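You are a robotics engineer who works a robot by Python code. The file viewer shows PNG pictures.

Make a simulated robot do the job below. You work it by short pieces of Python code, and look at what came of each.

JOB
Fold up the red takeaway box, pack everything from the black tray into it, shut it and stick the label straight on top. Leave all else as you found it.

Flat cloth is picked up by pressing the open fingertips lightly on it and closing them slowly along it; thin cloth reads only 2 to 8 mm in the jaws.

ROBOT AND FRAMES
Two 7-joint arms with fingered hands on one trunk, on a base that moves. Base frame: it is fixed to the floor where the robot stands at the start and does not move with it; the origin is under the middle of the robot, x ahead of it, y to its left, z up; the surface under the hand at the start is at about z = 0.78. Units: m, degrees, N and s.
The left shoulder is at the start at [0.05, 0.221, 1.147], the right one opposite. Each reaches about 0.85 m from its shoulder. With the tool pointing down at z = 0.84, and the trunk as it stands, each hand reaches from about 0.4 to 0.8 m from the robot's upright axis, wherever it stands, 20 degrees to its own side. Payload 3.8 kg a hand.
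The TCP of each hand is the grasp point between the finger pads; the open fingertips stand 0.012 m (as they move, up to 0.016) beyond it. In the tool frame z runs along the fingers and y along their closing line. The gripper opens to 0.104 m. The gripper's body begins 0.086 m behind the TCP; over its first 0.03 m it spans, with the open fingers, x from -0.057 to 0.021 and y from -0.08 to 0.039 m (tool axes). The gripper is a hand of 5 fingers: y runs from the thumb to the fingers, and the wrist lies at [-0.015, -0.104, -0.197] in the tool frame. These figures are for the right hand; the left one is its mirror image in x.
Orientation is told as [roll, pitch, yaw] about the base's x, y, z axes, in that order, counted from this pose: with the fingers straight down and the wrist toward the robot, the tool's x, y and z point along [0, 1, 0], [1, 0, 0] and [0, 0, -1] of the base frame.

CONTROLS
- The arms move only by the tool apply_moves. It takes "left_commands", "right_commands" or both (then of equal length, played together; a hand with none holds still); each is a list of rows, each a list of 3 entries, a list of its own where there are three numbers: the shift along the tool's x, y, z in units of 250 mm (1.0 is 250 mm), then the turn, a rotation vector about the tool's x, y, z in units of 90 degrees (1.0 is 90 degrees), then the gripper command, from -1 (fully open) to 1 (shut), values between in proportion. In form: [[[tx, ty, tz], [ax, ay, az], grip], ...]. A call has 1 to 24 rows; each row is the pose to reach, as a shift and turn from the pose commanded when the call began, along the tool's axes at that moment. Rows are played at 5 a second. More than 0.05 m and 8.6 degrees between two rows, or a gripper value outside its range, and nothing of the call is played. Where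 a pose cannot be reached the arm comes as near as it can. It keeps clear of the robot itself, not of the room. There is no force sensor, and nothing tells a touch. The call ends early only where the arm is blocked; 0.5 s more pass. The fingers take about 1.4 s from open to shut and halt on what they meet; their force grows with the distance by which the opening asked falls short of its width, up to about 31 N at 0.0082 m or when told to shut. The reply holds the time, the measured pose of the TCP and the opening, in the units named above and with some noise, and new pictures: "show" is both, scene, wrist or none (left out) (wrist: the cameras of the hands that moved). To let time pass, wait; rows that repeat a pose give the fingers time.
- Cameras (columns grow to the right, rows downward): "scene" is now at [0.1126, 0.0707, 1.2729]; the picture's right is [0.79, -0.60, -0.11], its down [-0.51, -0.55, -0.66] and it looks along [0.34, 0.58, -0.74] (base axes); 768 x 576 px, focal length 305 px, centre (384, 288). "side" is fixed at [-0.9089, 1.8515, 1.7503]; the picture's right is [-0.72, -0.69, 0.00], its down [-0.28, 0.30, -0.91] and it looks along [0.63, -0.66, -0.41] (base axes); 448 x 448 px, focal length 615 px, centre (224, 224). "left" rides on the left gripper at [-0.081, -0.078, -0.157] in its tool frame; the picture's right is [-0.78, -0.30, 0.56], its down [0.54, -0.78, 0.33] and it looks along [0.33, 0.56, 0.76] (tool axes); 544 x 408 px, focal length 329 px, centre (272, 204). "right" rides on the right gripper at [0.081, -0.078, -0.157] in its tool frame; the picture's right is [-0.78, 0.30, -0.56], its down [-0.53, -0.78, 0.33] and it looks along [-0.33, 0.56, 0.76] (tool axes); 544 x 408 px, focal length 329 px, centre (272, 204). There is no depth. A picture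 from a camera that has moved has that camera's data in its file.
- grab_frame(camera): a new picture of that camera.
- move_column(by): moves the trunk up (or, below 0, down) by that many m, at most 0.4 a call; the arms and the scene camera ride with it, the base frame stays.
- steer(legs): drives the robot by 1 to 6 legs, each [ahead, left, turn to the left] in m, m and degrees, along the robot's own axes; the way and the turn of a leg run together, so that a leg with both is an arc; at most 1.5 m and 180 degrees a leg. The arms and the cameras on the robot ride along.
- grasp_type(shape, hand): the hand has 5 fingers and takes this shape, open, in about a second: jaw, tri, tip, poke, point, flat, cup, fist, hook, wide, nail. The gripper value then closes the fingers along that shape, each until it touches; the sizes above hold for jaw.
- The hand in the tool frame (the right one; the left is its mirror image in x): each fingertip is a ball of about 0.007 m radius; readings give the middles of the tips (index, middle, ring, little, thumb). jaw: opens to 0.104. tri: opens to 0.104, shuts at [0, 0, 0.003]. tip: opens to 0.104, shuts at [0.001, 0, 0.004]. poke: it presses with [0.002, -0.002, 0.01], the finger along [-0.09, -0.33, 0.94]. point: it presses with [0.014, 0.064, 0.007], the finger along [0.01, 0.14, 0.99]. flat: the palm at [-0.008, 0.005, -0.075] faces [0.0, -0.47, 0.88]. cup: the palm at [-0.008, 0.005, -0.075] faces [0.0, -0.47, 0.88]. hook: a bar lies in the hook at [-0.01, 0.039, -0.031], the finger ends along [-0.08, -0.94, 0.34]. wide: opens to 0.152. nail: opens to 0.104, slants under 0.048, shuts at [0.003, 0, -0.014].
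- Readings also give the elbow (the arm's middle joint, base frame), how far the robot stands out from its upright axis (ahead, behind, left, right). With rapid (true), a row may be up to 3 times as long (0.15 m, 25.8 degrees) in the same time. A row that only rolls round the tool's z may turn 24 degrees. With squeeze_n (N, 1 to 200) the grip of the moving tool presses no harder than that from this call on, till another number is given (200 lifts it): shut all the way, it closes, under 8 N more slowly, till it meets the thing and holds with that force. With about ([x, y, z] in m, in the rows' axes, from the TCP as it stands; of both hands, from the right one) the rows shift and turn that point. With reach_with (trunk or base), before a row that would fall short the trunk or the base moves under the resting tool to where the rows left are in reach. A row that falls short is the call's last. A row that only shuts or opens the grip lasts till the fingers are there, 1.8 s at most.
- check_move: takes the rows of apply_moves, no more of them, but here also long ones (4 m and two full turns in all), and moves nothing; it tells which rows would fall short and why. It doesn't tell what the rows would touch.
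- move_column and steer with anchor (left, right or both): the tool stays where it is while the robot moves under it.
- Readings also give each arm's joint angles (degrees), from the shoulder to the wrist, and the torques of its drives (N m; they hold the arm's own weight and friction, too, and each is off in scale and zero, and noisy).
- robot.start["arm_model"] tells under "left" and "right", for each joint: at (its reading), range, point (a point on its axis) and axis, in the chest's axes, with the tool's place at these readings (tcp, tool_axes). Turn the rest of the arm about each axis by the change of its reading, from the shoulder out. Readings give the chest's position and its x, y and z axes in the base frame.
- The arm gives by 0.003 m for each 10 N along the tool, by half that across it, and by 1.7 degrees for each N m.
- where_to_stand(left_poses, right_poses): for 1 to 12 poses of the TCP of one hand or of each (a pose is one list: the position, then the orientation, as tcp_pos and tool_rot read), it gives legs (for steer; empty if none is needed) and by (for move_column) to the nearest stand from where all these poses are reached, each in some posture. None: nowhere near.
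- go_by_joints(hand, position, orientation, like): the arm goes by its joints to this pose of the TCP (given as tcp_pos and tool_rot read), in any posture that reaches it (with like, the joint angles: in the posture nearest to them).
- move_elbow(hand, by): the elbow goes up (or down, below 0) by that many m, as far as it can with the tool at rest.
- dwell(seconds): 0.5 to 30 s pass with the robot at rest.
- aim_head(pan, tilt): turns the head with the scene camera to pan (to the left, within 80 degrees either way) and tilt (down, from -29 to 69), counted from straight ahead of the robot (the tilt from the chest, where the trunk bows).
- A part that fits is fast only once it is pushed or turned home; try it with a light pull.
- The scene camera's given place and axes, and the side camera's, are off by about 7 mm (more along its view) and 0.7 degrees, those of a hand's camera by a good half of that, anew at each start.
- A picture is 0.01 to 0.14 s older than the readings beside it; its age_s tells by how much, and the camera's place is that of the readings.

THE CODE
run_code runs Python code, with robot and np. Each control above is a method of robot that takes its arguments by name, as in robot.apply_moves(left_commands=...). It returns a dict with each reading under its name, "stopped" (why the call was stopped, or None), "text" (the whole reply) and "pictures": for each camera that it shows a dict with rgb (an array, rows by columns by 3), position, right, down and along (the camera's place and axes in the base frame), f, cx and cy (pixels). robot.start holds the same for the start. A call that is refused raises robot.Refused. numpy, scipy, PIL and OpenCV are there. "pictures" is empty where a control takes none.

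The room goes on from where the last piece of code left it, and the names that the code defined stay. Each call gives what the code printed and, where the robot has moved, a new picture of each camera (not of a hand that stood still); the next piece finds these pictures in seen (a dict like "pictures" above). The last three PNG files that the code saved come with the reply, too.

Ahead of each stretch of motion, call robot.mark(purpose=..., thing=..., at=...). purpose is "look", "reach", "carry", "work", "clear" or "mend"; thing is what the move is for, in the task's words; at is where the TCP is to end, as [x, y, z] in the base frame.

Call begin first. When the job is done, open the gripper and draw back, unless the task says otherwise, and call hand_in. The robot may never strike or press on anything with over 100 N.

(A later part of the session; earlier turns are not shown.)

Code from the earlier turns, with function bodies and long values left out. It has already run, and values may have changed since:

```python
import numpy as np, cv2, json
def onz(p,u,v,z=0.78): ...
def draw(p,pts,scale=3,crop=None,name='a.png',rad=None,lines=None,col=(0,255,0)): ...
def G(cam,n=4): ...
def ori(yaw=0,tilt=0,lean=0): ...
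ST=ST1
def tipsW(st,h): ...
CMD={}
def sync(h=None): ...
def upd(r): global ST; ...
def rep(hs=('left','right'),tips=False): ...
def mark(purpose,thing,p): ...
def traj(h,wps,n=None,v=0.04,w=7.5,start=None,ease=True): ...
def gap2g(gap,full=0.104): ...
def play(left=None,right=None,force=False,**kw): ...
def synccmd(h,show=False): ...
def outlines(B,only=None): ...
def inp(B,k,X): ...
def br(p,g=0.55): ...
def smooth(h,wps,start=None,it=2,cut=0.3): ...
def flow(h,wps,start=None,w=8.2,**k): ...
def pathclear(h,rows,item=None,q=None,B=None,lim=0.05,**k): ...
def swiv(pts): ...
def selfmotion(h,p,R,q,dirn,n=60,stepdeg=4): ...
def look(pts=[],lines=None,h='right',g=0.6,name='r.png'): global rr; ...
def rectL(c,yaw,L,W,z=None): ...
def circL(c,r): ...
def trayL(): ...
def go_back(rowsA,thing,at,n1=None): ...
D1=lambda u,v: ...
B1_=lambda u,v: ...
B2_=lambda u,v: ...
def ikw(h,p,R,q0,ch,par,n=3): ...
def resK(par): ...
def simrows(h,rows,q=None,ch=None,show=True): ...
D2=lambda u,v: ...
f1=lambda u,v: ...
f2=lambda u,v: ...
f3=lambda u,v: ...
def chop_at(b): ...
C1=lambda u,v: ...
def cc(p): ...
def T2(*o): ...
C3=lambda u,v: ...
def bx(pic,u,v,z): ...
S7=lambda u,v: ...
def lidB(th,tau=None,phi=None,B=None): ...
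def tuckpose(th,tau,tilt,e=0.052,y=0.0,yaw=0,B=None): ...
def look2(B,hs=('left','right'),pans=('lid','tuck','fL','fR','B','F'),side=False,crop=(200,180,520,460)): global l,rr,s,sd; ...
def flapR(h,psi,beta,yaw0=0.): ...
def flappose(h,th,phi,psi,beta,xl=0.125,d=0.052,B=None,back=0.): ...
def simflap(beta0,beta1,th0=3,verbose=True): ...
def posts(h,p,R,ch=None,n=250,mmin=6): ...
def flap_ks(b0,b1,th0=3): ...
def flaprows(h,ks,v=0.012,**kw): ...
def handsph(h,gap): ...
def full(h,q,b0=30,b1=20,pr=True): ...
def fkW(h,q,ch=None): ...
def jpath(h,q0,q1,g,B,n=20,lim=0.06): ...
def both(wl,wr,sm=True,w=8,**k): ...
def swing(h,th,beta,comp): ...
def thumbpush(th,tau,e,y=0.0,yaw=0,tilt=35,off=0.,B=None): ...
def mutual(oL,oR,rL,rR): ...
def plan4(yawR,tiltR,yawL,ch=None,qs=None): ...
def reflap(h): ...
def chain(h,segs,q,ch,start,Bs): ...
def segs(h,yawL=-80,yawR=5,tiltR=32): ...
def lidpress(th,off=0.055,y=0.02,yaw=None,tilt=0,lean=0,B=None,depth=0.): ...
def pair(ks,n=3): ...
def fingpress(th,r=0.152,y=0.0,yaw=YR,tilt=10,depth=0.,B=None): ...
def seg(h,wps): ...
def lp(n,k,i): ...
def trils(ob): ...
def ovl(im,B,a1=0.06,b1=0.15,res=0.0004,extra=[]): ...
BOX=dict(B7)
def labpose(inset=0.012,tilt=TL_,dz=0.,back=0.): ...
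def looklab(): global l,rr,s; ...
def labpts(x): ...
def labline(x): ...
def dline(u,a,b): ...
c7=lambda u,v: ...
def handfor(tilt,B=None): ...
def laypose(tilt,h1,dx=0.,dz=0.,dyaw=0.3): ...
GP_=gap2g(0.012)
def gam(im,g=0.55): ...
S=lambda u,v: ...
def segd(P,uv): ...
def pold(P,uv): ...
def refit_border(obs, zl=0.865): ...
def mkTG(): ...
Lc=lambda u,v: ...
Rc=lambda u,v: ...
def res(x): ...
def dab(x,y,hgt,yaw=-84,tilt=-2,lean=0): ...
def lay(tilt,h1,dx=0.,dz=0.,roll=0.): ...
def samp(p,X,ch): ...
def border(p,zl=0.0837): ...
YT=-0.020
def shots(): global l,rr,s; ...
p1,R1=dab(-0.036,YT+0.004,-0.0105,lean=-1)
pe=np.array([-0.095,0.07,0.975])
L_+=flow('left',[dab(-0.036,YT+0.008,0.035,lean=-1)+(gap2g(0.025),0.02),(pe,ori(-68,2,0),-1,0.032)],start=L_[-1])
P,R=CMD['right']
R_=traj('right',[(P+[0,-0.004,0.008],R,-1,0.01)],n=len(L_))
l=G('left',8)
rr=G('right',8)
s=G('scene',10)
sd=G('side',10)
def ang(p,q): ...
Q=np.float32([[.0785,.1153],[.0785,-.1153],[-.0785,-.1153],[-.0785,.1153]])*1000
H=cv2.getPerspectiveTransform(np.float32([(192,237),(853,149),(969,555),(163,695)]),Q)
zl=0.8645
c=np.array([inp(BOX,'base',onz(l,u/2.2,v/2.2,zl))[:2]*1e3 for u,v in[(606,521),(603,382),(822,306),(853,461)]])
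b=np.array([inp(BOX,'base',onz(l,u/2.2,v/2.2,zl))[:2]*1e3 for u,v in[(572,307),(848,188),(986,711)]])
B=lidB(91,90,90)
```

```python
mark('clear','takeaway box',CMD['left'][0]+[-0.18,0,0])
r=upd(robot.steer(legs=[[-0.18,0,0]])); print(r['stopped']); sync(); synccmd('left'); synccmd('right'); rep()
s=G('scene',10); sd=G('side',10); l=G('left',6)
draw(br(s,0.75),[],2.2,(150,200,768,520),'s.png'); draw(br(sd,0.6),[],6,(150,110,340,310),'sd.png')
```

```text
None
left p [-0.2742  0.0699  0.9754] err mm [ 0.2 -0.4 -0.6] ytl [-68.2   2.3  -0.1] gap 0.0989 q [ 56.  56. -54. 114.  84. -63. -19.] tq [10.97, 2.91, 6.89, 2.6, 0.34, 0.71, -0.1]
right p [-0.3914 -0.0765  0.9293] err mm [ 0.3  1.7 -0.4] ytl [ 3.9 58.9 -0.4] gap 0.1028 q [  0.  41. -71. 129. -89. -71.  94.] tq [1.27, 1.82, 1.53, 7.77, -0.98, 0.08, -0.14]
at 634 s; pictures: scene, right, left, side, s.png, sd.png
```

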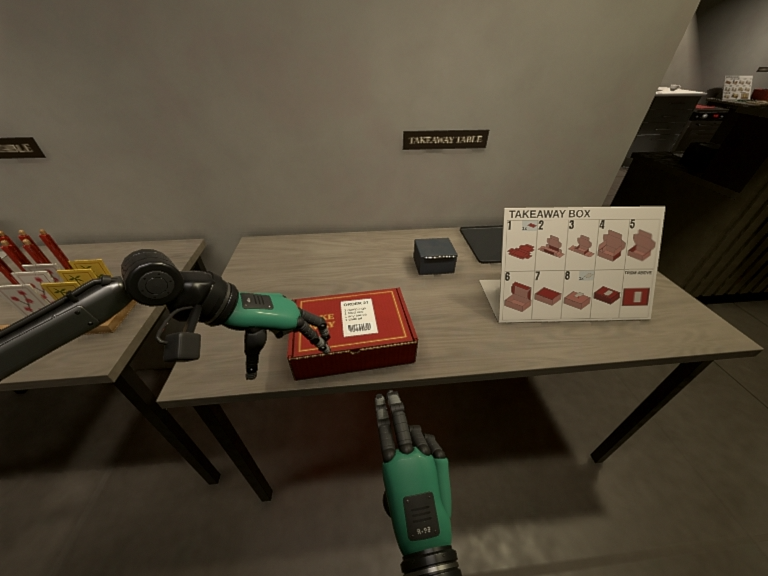

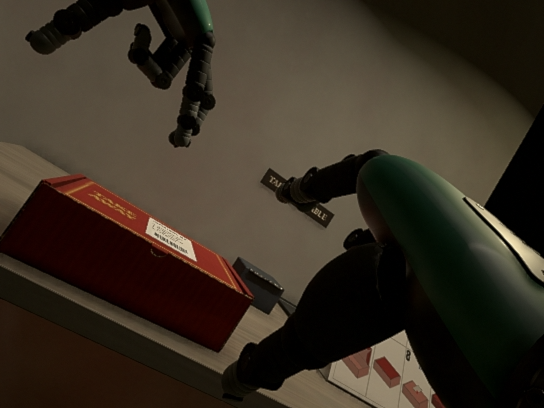

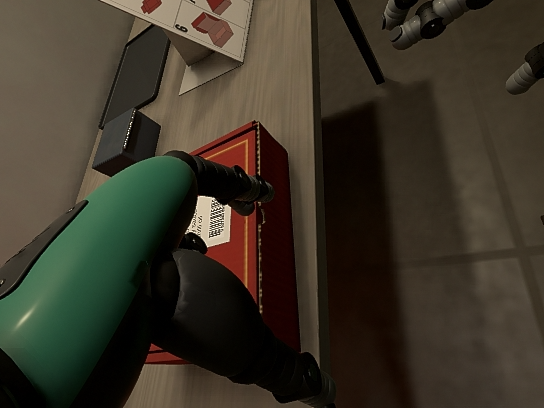

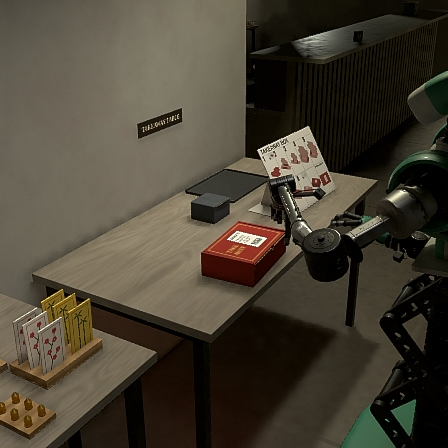

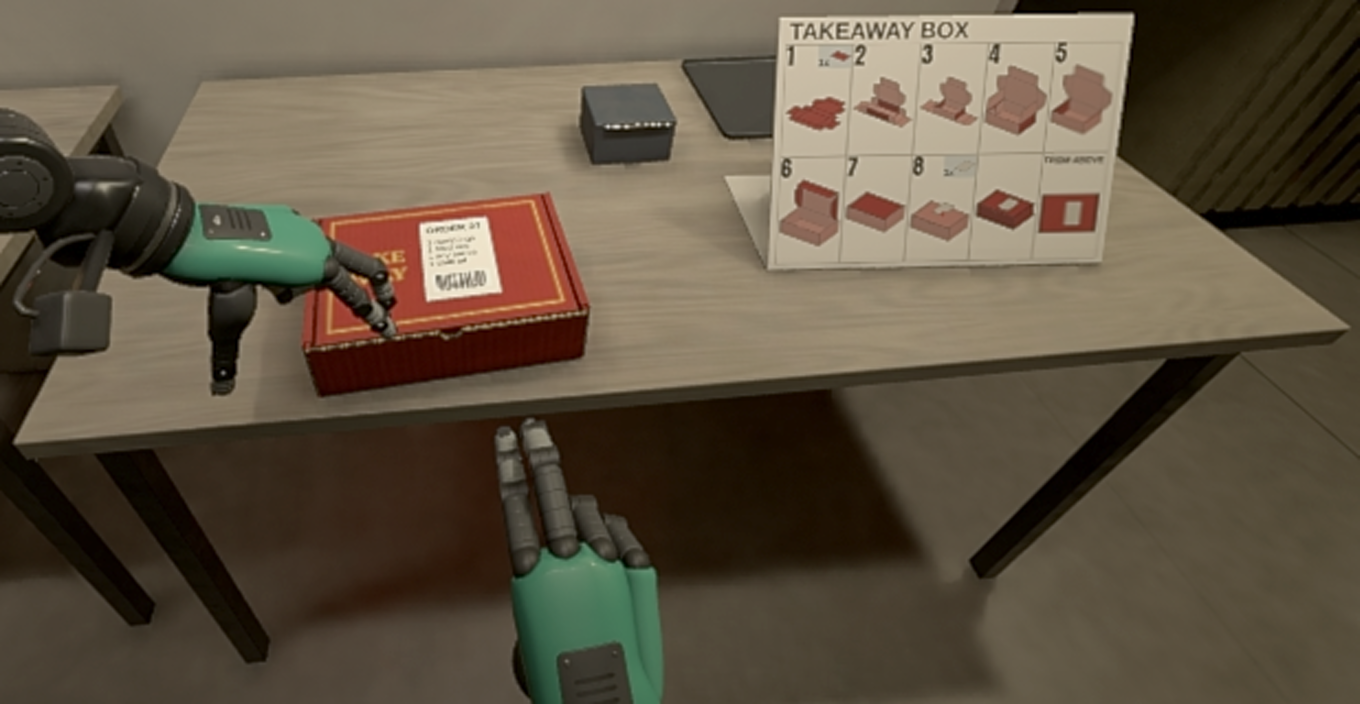

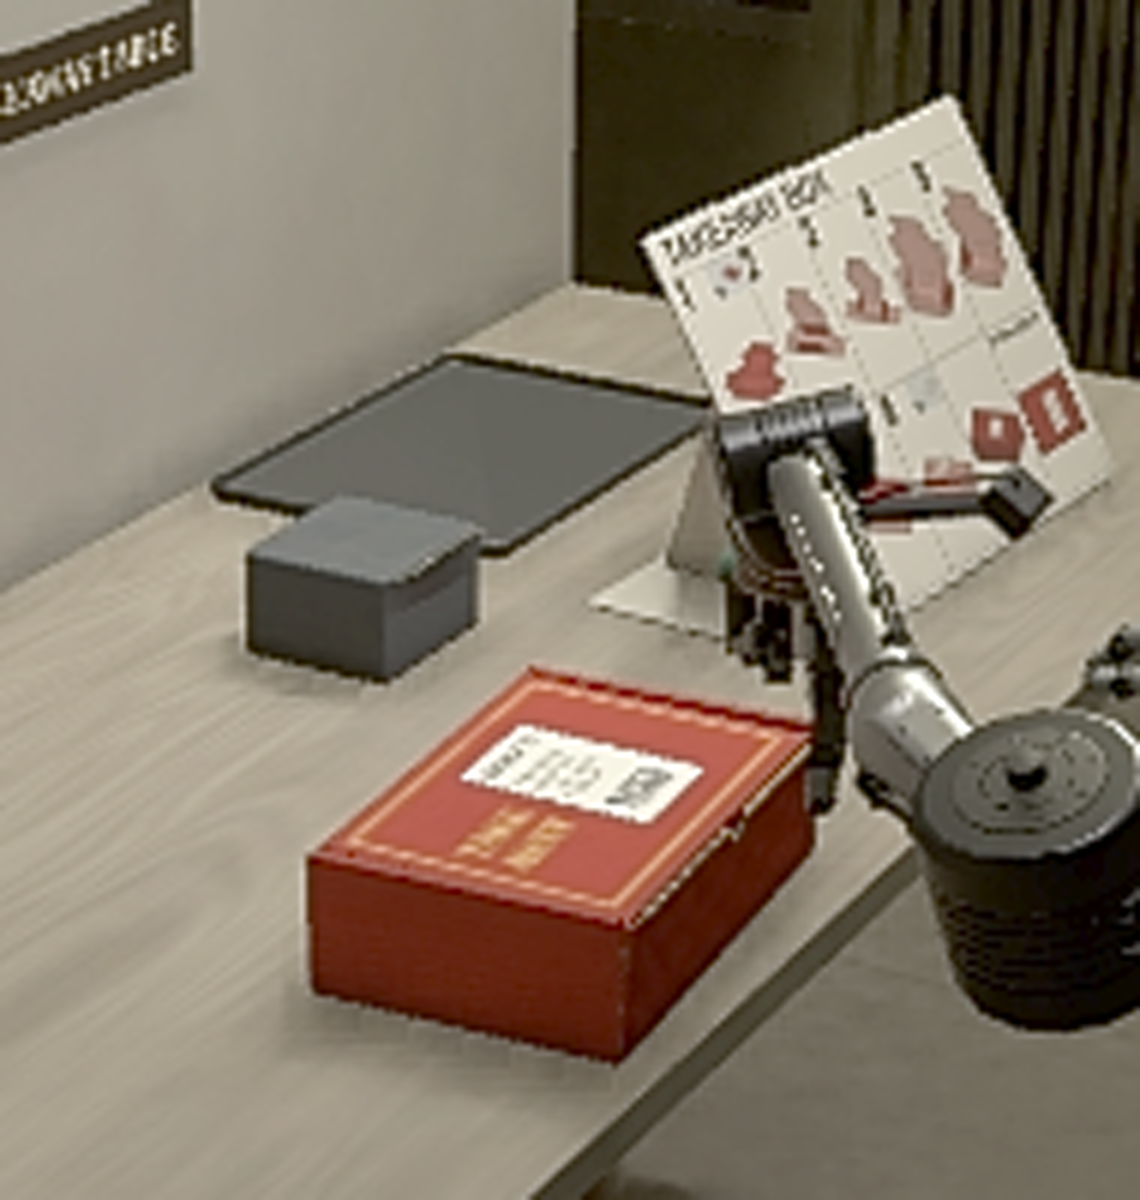

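Request:
hand_in()

```text
Handed in.
```

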